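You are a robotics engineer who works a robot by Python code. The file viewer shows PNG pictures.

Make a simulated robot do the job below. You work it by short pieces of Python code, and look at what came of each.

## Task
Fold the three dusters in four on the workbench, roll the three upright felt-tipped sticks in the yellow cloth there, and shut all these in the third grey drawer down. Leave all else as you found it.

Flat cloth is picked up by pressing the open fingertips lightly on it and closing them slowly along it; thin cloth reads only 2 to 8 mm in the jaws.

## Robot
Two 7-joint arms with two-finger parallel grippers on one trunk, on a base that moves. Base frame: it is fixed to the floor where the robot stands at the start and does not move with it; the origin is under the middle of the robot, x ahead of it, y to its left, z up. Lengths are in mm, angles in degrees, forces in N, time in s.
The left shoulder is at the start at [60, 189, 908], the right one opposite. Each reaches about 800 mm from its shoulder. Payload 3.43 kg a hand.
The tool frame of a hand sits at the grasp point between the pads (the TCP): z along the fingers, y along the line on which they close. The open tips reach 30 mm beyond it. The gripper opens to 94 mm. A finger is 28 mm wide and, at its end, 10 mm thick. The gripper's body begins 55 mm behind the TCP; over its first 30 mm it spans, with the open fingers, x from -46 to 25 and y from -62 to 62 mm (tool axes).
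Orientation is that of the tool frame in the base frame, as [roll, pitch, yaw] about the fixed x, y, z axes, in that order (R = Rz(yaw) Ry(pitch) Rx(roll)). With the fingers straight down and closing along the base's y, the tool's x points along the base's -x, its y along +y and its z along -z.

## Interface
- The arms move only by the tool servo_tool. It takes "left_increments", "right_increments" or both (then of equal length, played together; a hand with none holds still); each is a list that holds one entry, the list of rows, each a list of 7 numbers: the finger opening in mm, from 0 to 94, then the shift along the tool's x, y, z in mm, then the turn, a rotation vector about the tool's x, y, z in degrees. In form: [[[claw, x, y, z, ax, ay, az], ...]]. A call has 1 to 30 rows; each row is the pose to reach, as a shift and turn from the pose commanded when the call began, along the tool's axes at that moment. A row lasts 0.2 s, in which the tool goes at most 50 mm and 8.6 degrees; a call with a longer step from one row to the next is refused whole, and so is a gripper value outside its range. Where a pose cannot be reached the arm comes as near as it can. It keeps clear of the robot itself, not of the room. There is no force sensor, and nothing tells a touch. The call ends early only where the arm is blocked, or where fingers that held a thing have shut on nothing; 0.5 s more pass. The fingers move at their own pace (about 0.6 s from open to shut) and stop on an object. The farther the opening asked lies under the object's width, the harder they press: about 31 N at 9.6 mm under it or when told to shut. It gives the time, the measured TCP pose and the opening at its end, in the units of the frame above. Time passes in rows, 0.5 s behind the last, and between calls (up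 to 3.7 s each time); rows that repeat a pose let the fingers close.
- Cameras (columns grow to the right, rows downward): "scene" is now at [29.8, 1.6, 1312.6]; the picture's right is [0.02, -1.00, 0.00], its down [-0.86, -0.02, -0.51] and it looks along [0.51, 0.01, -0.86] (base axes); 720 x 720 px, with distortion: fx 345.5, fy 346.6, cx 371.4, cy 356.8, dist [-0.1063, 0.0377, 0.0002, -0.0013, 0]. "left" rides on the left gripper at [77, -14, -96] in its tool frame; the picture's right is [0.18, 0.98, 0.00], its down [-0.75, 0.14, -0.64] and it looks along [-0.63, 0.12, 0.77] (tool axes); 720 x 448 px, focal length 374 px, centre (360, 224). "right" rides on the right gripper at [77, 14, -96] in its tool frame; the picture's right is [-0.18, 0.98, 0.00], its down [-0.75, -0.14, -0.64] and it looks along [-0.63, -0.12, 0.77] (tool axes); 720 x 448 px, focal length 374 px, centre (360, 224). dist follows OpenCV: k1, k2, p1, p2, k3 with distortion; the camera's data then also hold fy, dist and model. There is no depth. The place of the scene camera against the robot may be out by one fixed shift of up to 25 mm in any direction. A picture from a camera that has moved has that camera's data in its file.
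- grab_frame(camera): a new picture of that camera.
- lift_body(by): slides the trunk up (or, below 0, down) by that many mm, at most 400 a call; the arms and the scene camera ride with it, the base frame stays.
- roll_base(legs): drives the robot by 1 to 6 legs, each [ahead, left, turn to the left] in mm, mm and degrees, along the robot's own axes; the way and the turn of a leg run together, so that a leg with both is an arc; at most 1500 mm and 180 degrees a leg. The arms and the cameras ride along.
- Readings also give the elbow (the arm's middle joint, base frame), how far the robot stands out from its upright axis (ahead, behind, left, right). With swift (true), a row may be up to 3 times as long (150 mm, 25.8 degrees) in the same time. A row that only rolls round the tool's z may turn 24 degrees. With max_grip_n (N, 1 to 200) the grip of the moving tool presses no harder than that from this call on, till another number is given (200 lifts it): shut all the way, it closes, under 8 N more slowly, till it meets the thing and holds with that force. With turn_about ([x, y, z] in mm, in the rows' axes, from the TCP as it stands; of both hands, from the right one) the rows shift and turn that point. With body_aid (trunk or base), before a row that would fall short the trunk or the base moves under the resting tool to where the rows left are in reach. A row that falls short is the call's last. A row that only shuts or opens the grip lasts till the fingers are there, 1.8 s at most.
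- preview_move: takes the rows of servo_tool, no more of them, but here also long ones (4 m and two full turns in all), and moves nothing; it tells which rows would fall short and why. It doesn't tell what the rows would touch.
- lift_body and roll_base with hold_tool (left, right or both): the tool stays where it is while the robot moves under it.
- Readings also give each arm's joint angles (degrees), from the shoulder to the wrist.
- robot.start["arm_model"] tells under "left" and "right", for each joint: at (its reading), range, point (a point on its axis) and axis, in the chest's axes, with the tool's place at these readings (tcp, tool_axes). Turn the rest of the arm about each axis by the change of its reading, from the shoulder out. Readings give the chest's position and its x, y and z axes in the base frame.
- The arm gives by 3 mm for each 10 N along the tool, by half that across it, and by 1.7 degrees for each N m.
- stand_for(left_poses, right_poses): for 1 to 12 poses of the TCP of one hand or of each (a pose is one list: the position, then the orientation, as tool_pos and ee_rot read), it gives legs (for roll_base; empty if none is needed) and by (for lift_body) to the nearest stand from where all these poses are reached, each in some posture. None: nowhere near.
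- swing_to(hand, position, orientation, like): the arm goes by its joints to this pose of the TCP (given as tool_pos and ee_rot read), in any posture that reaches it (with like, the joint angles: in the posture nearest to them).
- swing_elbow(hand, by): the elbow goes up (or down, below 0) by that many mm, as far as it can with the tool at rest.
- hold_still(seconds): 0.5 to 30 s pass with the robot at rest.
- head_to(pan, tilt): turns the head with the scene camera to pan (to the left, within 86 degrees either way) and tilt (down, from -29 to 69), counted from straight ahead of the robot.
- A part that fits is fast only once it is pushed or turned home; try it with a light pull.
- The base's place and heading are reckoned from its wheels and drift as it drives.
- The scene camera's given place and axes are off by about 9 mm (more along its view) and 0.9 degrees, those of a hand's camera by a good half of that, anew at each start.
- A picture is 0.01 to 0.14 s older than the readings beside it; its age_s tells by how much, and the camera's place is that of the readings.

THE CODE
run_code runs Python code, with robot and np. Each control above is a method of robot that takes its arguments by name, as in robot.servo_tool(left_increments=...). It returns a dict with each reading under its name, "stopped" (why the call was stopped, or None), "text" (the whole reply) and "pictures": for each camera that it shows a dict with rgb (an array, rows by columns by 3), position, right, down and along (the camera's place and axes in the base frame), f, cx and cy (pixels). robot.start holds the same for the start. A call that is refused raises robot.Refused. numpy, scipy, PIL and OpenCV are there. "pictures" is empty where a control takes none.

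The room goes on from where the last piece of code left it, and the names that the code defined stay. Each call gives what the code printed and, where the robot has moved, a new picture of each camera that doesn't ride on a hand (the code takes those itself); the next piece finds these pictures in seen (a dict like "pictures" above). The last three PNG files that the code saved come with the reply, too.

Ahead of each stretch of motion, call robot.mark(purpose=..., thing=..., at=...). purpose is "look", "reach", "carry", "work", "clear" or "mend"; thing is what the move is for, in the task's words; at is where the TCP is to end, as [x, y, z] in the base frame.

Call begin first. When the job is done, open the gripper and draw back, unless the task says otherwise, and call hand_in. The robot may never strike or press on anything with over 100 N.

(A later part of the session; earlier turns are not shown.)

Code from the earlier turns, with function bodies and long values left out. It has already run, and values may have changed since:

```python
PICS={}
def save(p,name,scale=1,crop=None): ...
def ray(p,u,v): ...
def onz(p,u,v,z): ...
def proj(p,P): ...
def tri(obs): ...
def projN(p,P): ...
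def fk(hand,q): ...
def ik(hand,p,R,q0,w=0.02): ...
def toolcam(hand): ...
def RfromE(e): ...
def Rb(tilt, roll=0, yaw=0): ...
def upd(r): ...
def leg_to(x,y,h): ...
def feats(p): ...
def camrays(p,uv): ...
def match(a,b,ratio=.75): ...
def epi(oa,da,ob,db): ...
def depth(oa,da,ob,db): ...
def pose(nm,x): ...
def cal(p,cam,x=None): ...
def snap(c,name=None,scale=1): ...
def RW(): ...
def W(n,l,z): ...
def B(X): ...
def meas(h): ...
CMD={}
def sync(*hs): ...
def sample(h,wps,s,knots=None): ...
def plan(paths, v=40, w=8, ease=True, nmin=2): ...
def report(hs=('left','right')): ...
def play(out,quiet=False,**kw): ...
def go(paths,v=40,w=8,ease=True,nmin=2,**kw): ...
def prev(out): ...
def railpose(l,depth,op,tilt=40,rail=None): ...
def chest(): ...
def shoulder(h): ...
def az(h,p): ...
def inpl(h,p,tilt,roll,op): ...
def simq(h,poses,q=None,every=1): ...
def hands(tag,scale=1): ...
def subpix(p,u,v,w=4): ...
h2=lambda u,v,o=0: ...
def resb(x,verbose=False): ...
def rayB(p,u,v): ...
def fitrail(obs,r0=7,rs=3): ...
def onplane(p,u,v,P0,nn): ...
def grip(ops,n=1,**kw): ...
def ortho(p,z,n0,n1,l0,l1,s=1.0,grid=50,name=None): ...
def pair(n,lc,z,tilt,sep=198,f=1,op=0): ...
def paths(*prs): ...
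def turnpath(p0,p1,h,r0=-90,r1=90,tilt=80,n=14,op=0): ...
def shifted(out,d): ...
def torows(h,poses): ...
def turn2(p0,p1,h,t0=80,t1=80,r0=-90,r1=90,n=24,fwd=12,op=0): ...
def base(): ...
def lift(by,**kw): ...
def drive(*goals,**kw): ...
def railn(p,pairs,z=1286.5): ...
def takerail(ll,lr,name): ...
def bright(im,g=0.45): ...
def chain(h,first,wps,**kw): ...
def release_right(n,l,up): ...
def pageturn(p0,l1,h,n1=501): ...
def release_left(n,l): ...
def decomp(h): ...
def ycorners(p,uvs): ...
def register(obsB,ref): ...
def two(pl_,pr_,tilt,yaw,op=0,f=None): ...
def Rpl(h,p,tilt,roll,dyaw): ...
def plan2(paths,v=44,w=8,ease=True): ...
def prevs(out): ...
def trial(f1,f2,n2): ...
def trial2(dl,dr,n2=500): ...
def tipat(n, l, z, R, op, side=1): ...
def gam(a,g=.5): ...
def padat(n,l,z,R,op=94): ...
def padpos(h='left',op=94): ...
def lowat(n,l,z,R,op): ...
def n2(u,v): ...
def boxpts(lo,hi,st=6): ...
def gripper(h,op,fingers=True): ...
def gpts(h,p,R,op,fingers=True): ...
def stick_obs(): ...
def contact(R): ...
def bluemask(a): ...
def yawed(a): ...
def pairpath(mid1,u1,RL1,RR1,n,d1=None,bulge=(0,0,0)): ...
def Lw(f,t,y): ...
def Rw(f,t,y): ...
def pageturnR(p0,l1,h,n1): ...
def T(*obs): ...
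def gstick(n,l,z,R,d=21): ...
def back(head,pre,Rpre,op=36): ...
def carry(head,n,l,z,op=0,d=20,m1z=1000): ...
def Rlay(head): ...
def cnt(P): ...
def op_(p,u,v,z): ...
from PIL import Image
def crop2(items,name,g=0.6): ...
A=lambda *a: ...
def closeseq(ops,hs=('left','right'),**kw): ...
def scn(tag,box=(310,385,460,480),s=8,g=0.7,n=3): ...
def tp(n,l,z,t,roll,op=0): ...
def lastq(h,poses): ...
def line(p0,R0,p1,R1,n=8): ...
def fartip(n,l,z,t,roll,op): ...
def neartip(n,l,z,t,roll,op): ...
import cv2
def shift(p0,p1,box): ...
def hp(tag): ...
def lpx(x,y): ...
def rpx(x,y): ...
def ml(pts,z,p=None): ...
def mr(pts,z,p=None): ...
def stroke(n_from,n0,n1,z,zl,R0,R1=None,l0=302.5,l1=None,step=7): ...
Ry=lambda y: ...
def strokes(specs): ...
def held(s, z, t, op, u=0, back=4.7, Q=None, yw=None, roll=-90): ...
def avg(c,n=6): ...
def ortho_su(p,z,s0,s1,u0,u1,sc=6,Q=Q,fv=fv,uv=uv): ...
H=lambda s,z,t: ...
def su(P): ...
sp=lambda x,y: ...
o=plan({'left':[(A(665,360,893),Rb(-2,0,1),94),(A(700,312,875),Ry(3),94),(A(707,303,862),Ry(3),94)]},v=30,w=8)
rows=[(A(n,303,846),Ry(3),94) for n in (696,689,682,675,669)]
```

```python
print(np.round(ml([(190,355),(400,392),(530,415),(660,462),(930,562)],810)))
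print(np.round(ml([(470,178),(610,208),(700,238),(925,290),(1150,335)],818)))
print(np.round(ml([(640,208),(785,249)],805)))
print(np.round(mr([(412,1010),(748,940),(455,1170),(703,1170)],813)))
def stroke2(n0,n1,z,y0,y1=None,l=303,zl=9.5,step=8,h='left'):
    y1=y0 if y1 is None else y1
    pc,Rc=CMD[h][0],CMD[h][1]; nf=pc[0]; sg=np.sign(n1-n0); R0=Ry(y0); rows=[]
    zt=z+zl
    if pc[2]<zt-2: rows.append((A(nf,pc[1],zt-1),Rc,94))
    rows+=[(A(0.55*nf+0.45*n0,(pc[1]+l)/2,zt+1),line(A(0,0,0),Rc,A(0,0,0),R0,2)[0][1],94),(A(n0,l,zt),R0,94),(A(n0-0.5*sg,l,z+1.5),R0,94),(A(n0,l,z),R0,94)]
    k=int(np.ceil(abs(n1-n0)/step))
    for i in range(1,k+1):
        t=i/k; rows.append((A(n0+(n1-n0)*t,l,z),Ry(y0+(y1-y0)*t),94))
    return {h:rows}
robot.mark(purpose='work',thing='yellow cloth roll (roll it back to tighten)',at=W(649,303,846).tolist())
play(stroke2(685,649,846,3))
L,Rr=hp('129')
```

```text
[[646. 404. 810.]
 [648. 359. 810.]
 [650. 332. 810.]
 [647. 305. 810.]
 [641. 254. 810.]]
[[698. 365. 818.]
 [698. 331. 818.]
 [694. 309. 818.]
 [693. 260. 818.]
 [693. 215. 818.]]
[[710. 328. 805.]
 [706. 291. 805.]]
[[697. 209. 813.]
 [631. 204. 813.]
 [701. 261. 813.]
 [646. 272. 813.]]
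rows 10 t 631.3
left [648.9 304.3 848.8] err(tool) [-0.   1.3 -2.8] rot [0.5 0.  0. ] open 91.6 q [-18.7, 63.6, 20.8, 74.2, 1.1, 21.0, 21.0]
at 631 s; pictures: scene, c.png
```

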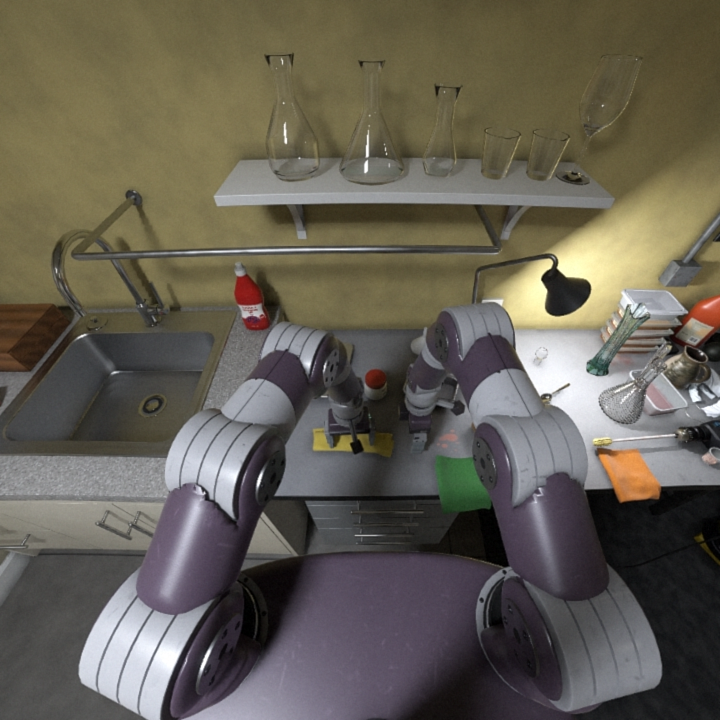

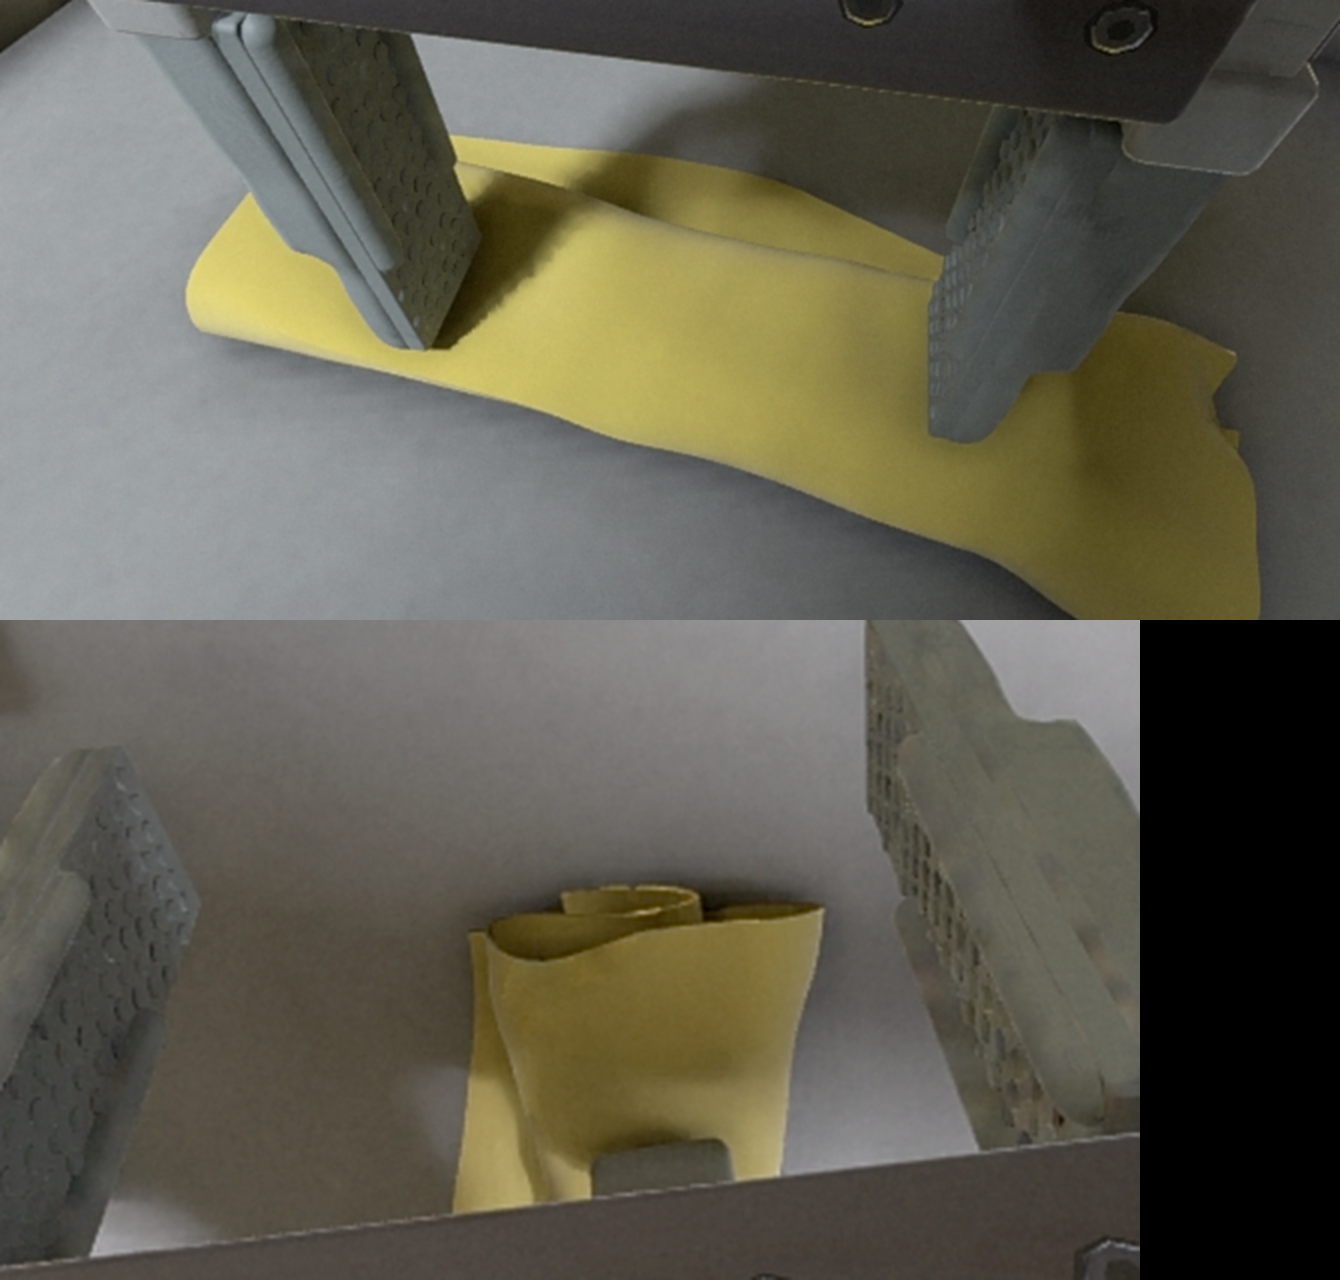

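```python
print(np.round(ml([(195,328),(400,375),(530,410),(660,448),(930,537)],810)))
print(np.round(ml([(470,165),(610,203),(700,233),(925,280),(1150,317)],818)))
print(np.round(ml([(460,137),(640,155),(785,183),(940,255)],805)))
print(np.round(mr([(490,935),(822,907),(535,1180),(780,1170),(560,895),(700,900)],813)))
print(np.round(mr([(470,932),(455,1210),(560,895),(700,900)],805)))
robot.mark(purpose='work',thing='yellow cloth roll (roll it back to tighten)',at=W(631,303,846).tolist())
play(stroke2(667,631,846,2))
L,Rr=hp('130')
```

```text
[[631. 407. 810.]
 [632. 360. 810.]
 [631. 332. 810.]
 [629. 305. 810.]
 [625. 254. 810.]]
[[682. 367. 818.]
 [679. 331. 818.]
 [676. 309. 818.]
 [675. 260. 818.]
 [677. 214. 818.]]
[[702. 382. 805.]
 [707. 333. 805.]
 [707. 294. 805.]
 [693. 254. 805.]]
[[677. 193. 813.]
 [617. 198. 813.]
 [684. 268. 813.]
 [629. 276. 813.]
 [663. 186. 813.]
 [639. 192. 813.]]
[[683. 198. 805.]
 [708. 287. 805.]
 [664. 193. 805.]
 [638. 199. 805.]]
rows 10 t 633.8
left [631.1 303.9 848.3] err(tool) [-0.2  0.9 -2.3] rot [ 0.3 -0.  -0.1] open 91.6 q [-19.6, 61.2, 23.1, 77.5, 0.8, 18.0, 21.2]
at 634 s; pictures: scene, c.png
```

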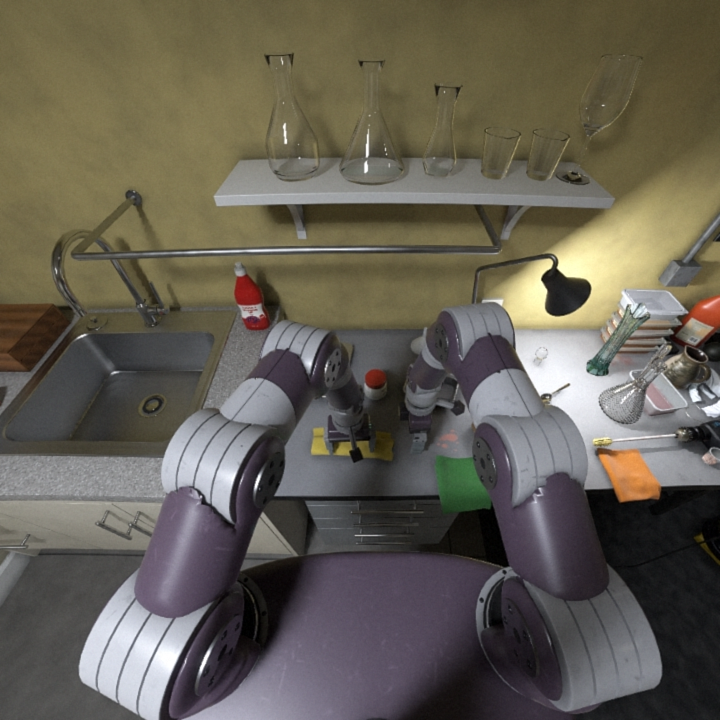

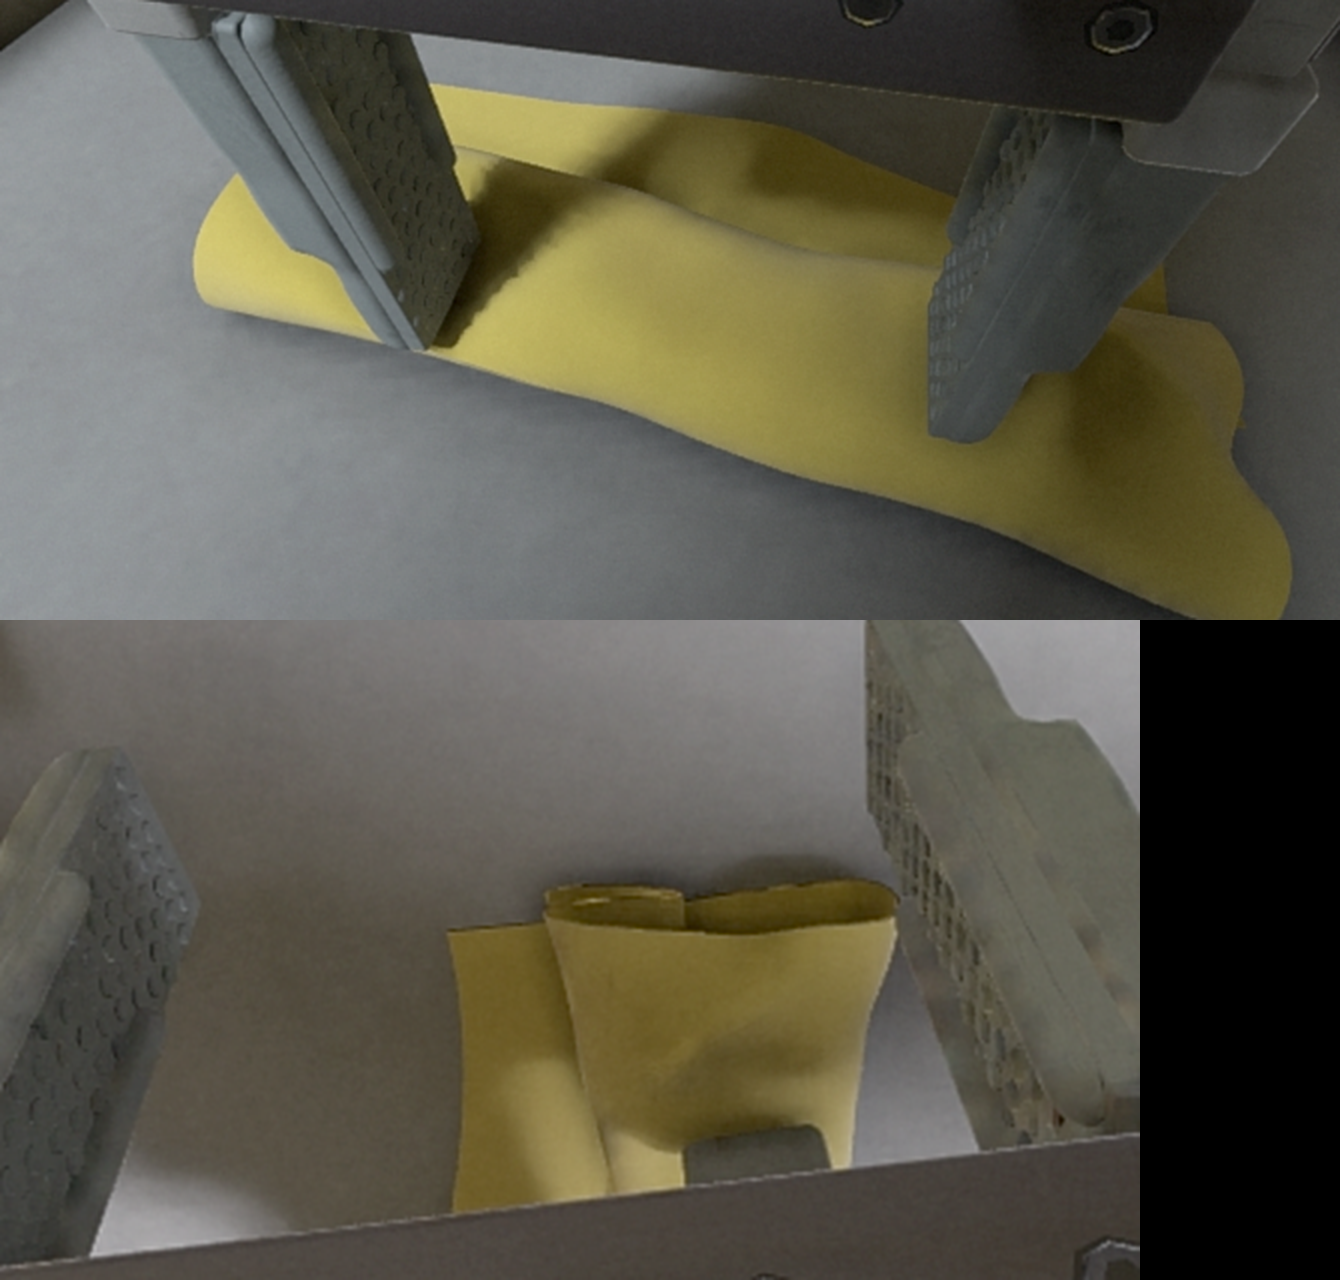

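```python
print(np.round(ml([(205,303),(400,345),(530,385),(660,425),(930,510),(1190,612)],810)))
print(np.round(ml([(470,148),(610,183),(700,215),(800,248),(925,267),(1150,313)],818)))
print(np.round(ml([(440,86),(640,106),(785,127),(940,195)],805)))
print(np.round(mr([(545,915),(897,915),(610,1180),(850,1160),(560,895),(683,900)],813)))
print(np.round(mr([(450,932),(455,1210),(560,895),(683,900)],805)))
crop2([(Rr,(320,200,490,330),8)],'c.png',0.6)
p=scn('130',box=(300,400,410,480),s=10)
```

```text
[[621. 409. 810.]
 [620. 364. 810.]
 [618. 334. 810.]
 [616. 307. 810.]
 [611. 255. 810.]
 [603. 212. 810.]]
[[670. 369. 818.]
 [667. 332. 818.]
 [662. 310. 818.]
 [658. 286. 818.]
 [659. 260. 818.]
 [658. 214. 818.]]
[[702. 396. 805.]
 [708. 338. 805.]
 [709. 297. 805.]
 [693. 254. 805.]]
[[667. 190. 813.]
 [604. 203. 813.]
 [668. 272. 813.]
 [614. 275. 813.]
 [663. 186. 813.]
 [642. 191. 813.]]
[[687. 197. 805.]
 [708. 287. 805.]
 [664. 192. 805.]
 [642. 198. 805.]]
at 634 s; pictures: c.png, sc.png
```

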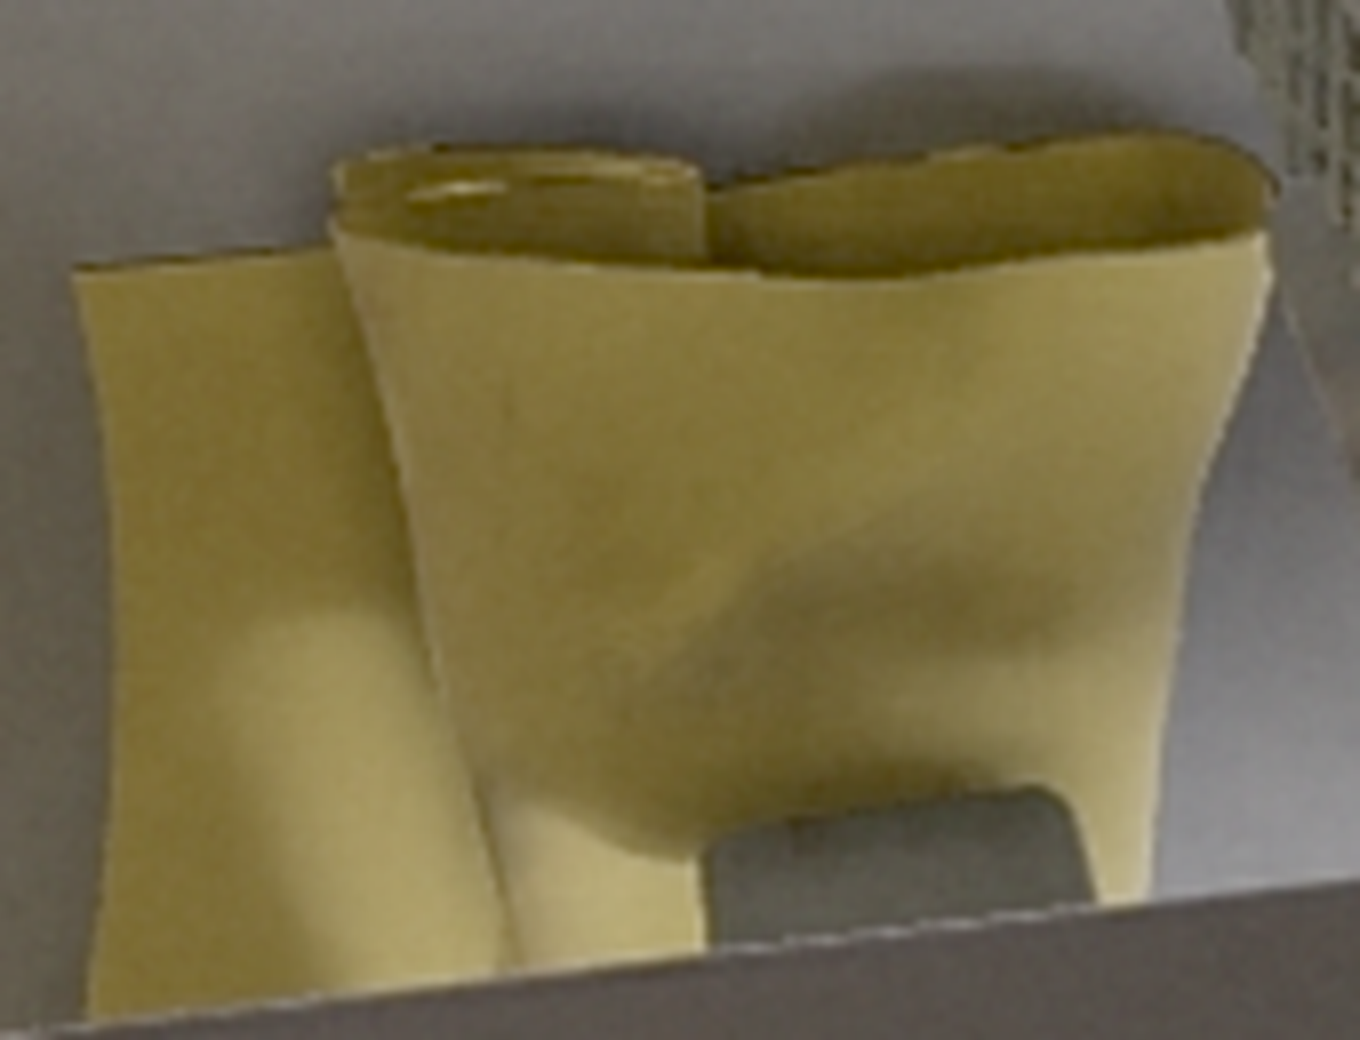

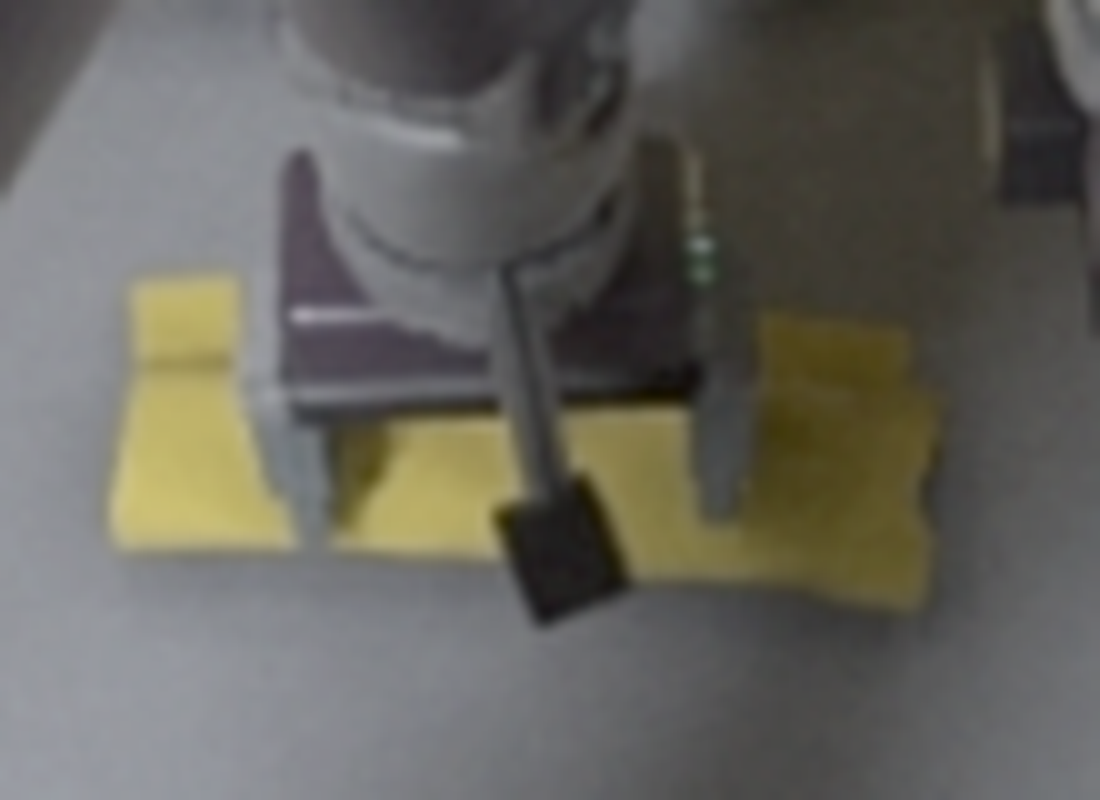

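```python
print(np.round(ml([(1110,430)],818)))
robot.mark(purpose='work',thing='yellow cloth roll (roll it back to tighten)',at=W(621,303,846).tolist())
play(stroke2(655,621,846,-11.5,-7))
L,Rr=hp('131')
```

```text
[[629. 225. 818.]]
rows 10 t 636.3
left [620.6 304.1 849. ] err(tool) [ 0.5  1.1 -3. ] rot [-0.1 -0.2  0. ] open 91.6 q [-20.3, 59.6, 24.6, 79.4, -0.7, 16.0, 14.2]
at 637 s; pictures: scene, c.png
```

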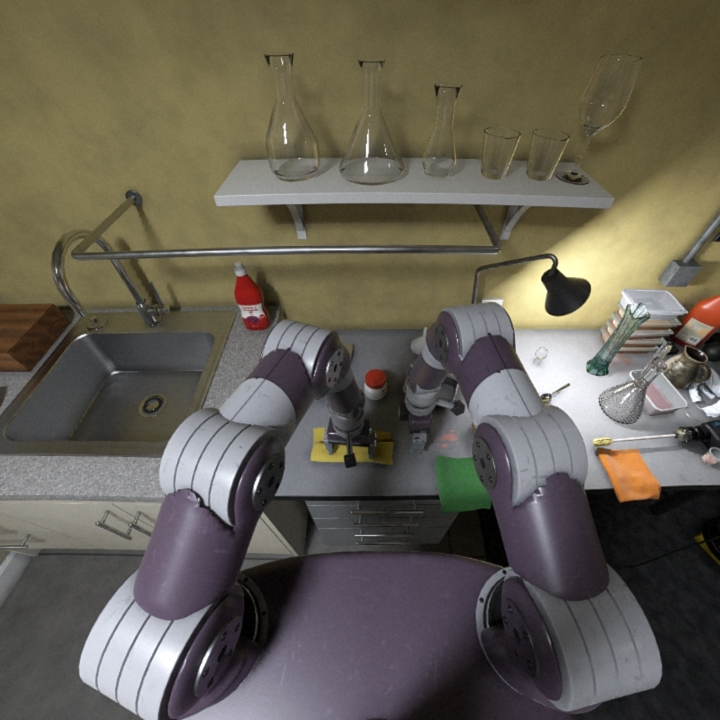

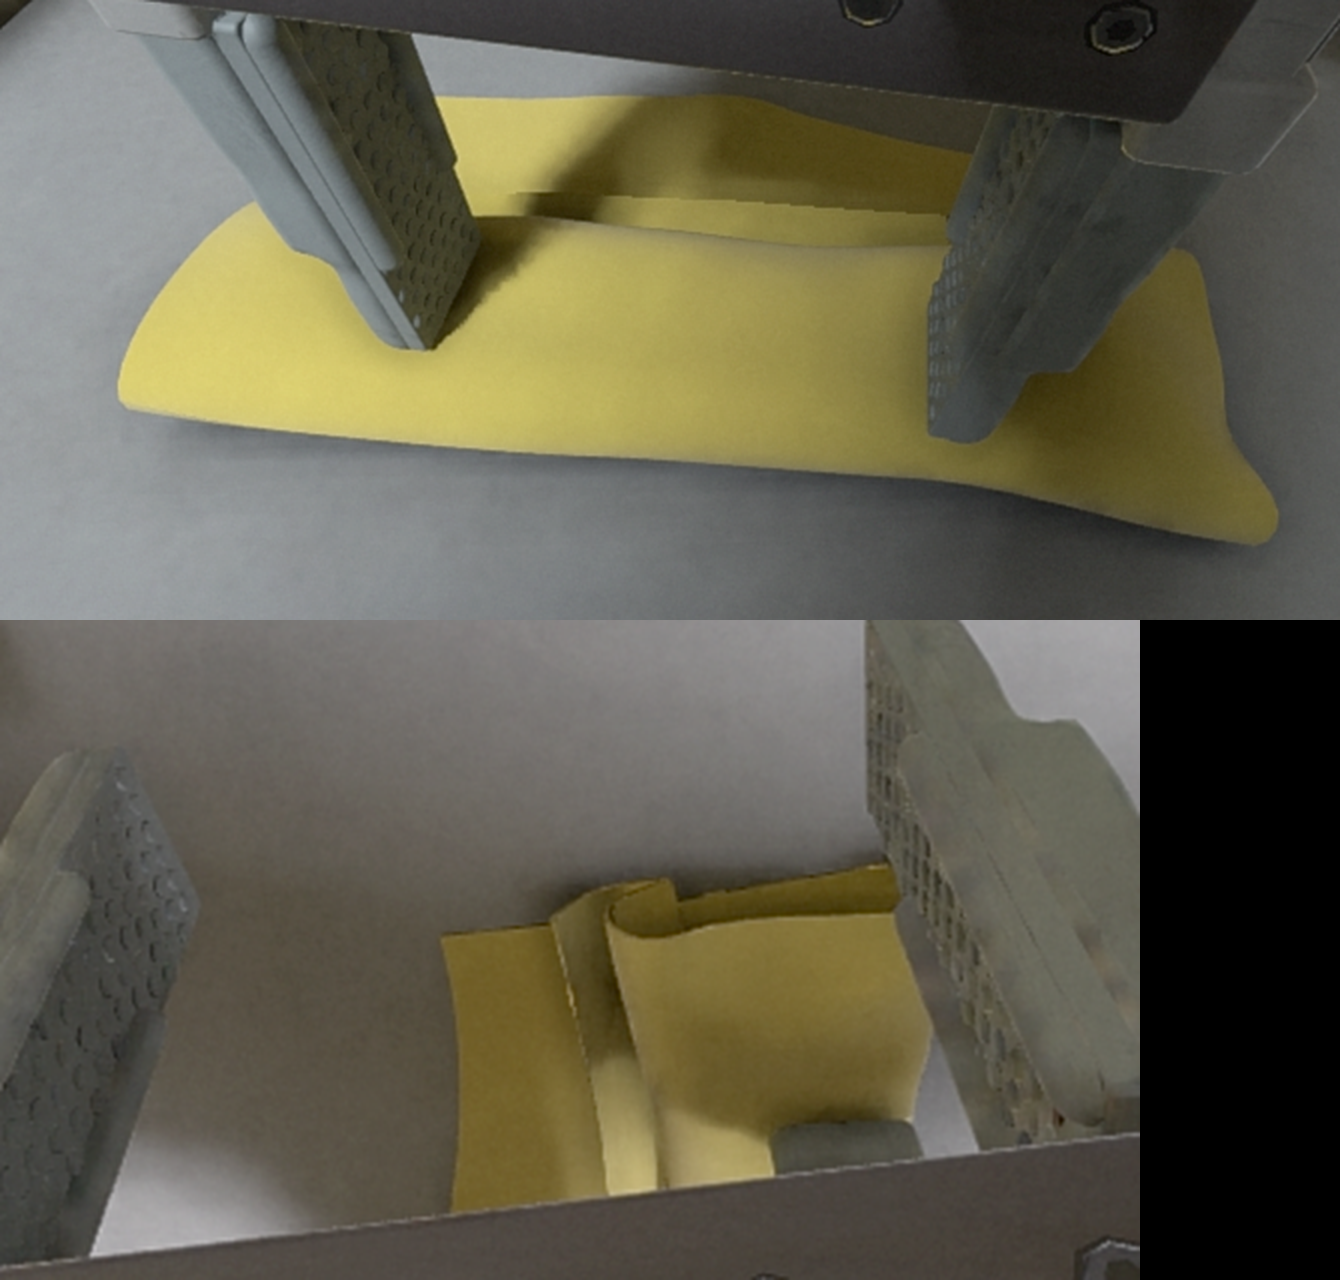

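```python
print('rear',np.round(ml([(125,407),(400,443),(660,460),(930,480),(1260,543)],810)))
print('front',np.round(ml([(250,205),(480,216),(610,225),(700,235),(800,246),(925,247),(1190,253)],818)))
print('edge',np.round(ml([(520,192),(700,200),(940,214)],807)))
print('tail',np.round(ml([(440,97),(640,96),(755,98),(960,152)],805)))
print(np.round(mr([(610,915),(893,912),(660,1180),(930,1030),(915,1120),(670,882)],813)))
print(np.round(mr([(443,937),(455,1210),(550,920),(605,1190),(680,900),(888,865)],805)))
crop2([(Rr,(320,200,500,330),8)],'c.png',0.6)
p=scn('131',box=(300,400,410,480),s=10)
```

```text
rear [[604. 414. 810.]
 [600. 358. 810.]
 [600. 308. 810.]
 [599. 258. 810.]
 [591. 201. 810.]]
front [[650. 407. 818.]
 [650. 354. 818.]
 [649. 325. 818.]
 [648. 304. 818.]
 [646. 282. 818.]
 [648. 255. 818.]
 [650. 197. 818.]]
edge [[667. 351. 807.]
 [668. 306. 807.]
 [667. 246. 807.]]
tail [[703. 383. 805.]
 [708. 326. 805.]
 [709. 293. 805.]
 [691. 237. 805.]]
[[655. 192. 813.]
 [605. 202. 813.]
 [656. 274. 813.]
 [597. 235. 813.]
 [600. 264. 813.]
 [644. 187. 813.]]
[[688. 198. 805.]
 [708. 287. 805.]
 [667. 198. 805.]
 [670. 287. 805.]
 [642. 198. 805.]
 [604. 198. 805.]]
at 637 s; pictures: c.png, sc.png
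```

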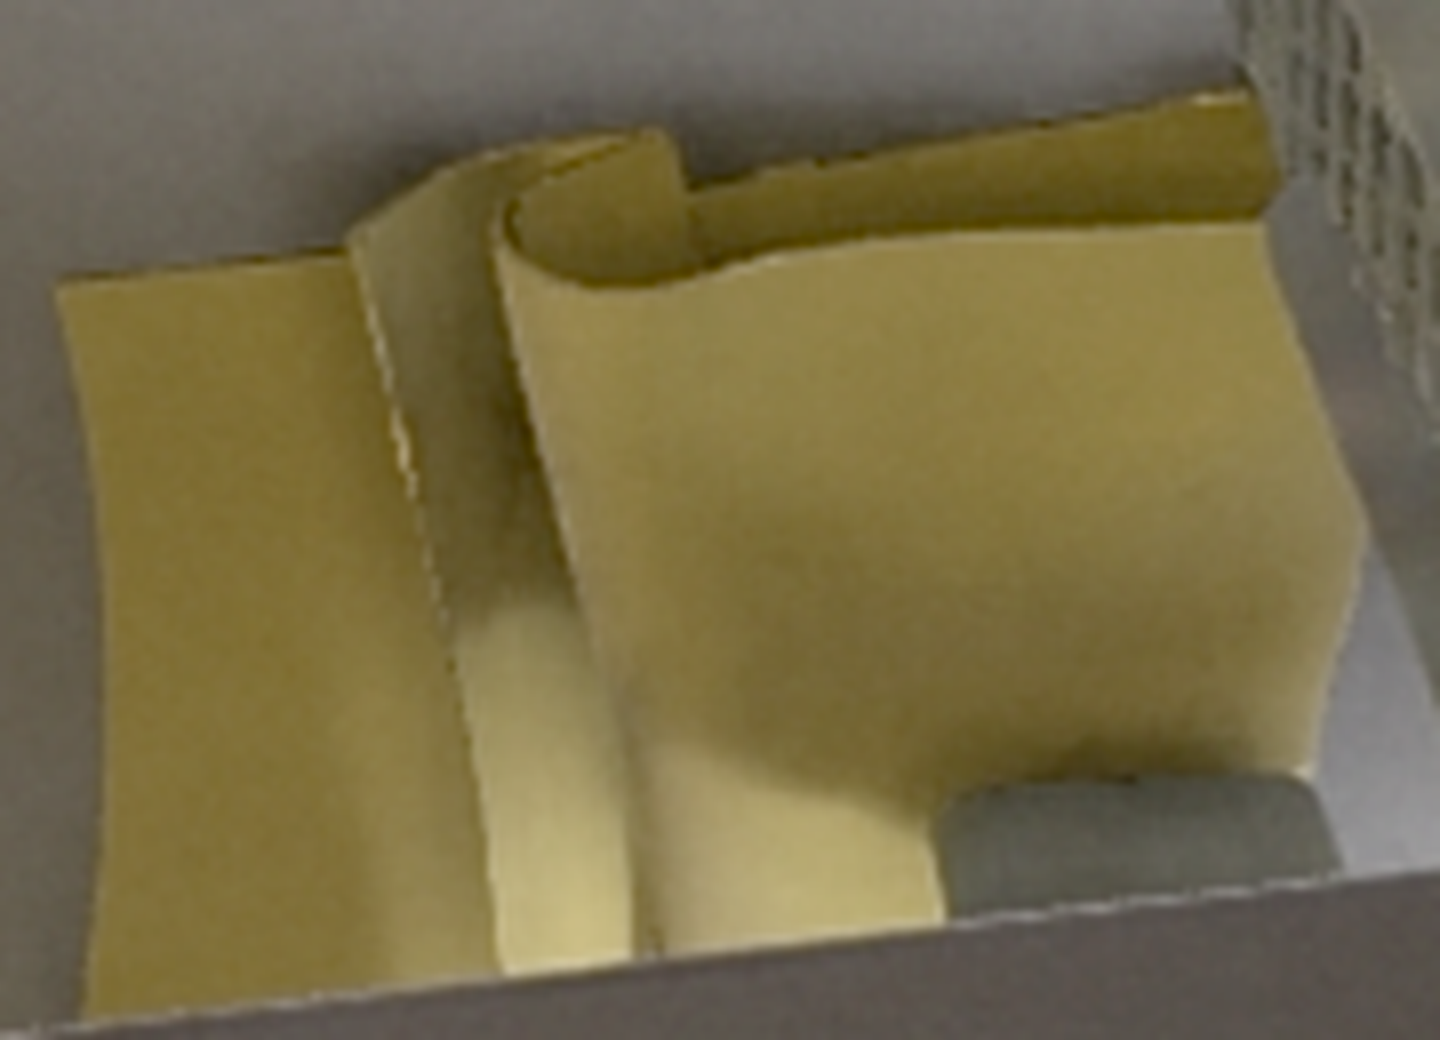

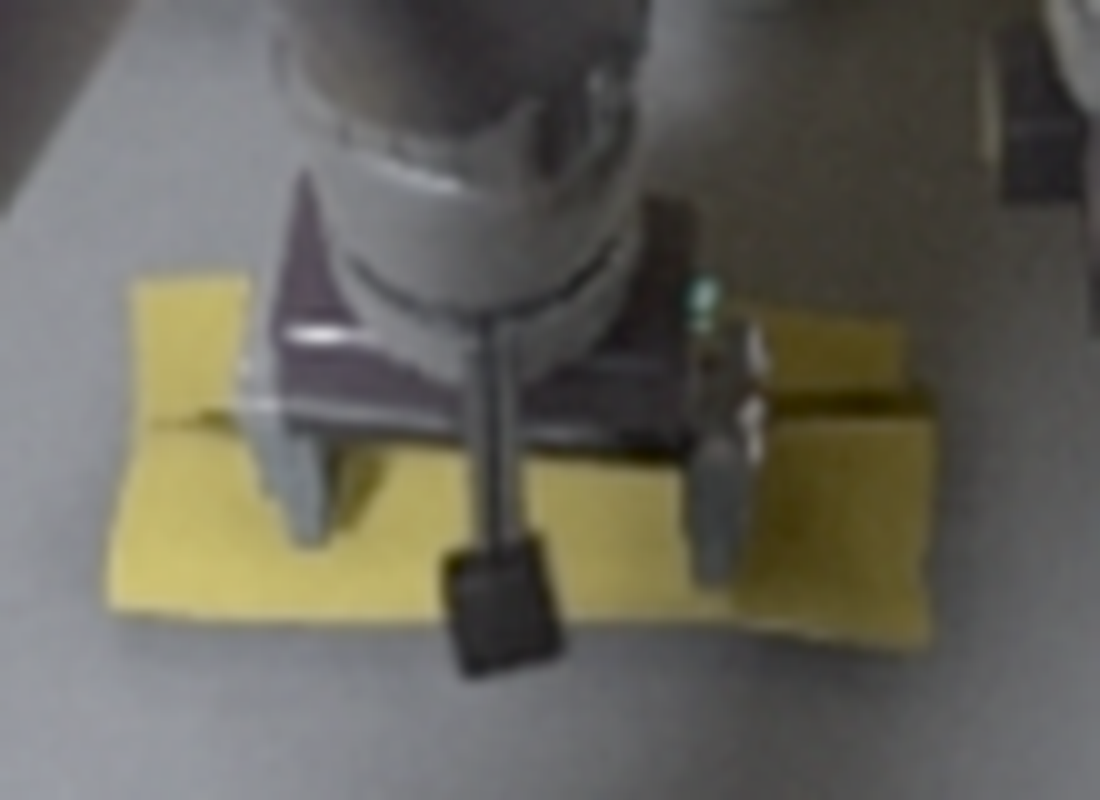

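```python
def sheet(keys,name,cols=3,g=0.75,sc=1.0):
    ims=[]
    for k in keys:
        im=gam(PICS[k]['rgb'],g).copy()[:340]
        cv2.putText(im,k,(5,25),0,0.9,(255,0,0),2); ims.append(im)
    while len(ims)%cols: ims.append(ims[0]*0)
    o=np.concatenate([np.concatenate(ims[i:i+cols],1) for i in range(0,len(ims),cols)],0)
    Image.fromarray(o).resize((int(o.shape[1]*sc),int(o.shape[0]*sc)),Image.LANCZOS).save(name)
sheet(['l92','r92','l93','r93','l94','r94','l95','r95','l96','r96'],'a.png',2)
sheet(['l97','r97','l98','r98','l99','r99','l100','r100','l101','r101'],'b.png',2)
sheet(['l102','r102','l103','r103','l104','r104','l105','r105','l106','r106'],'c.png',2)
```

```text
at 637 s; pictures: a.png, b.png, c.png
```

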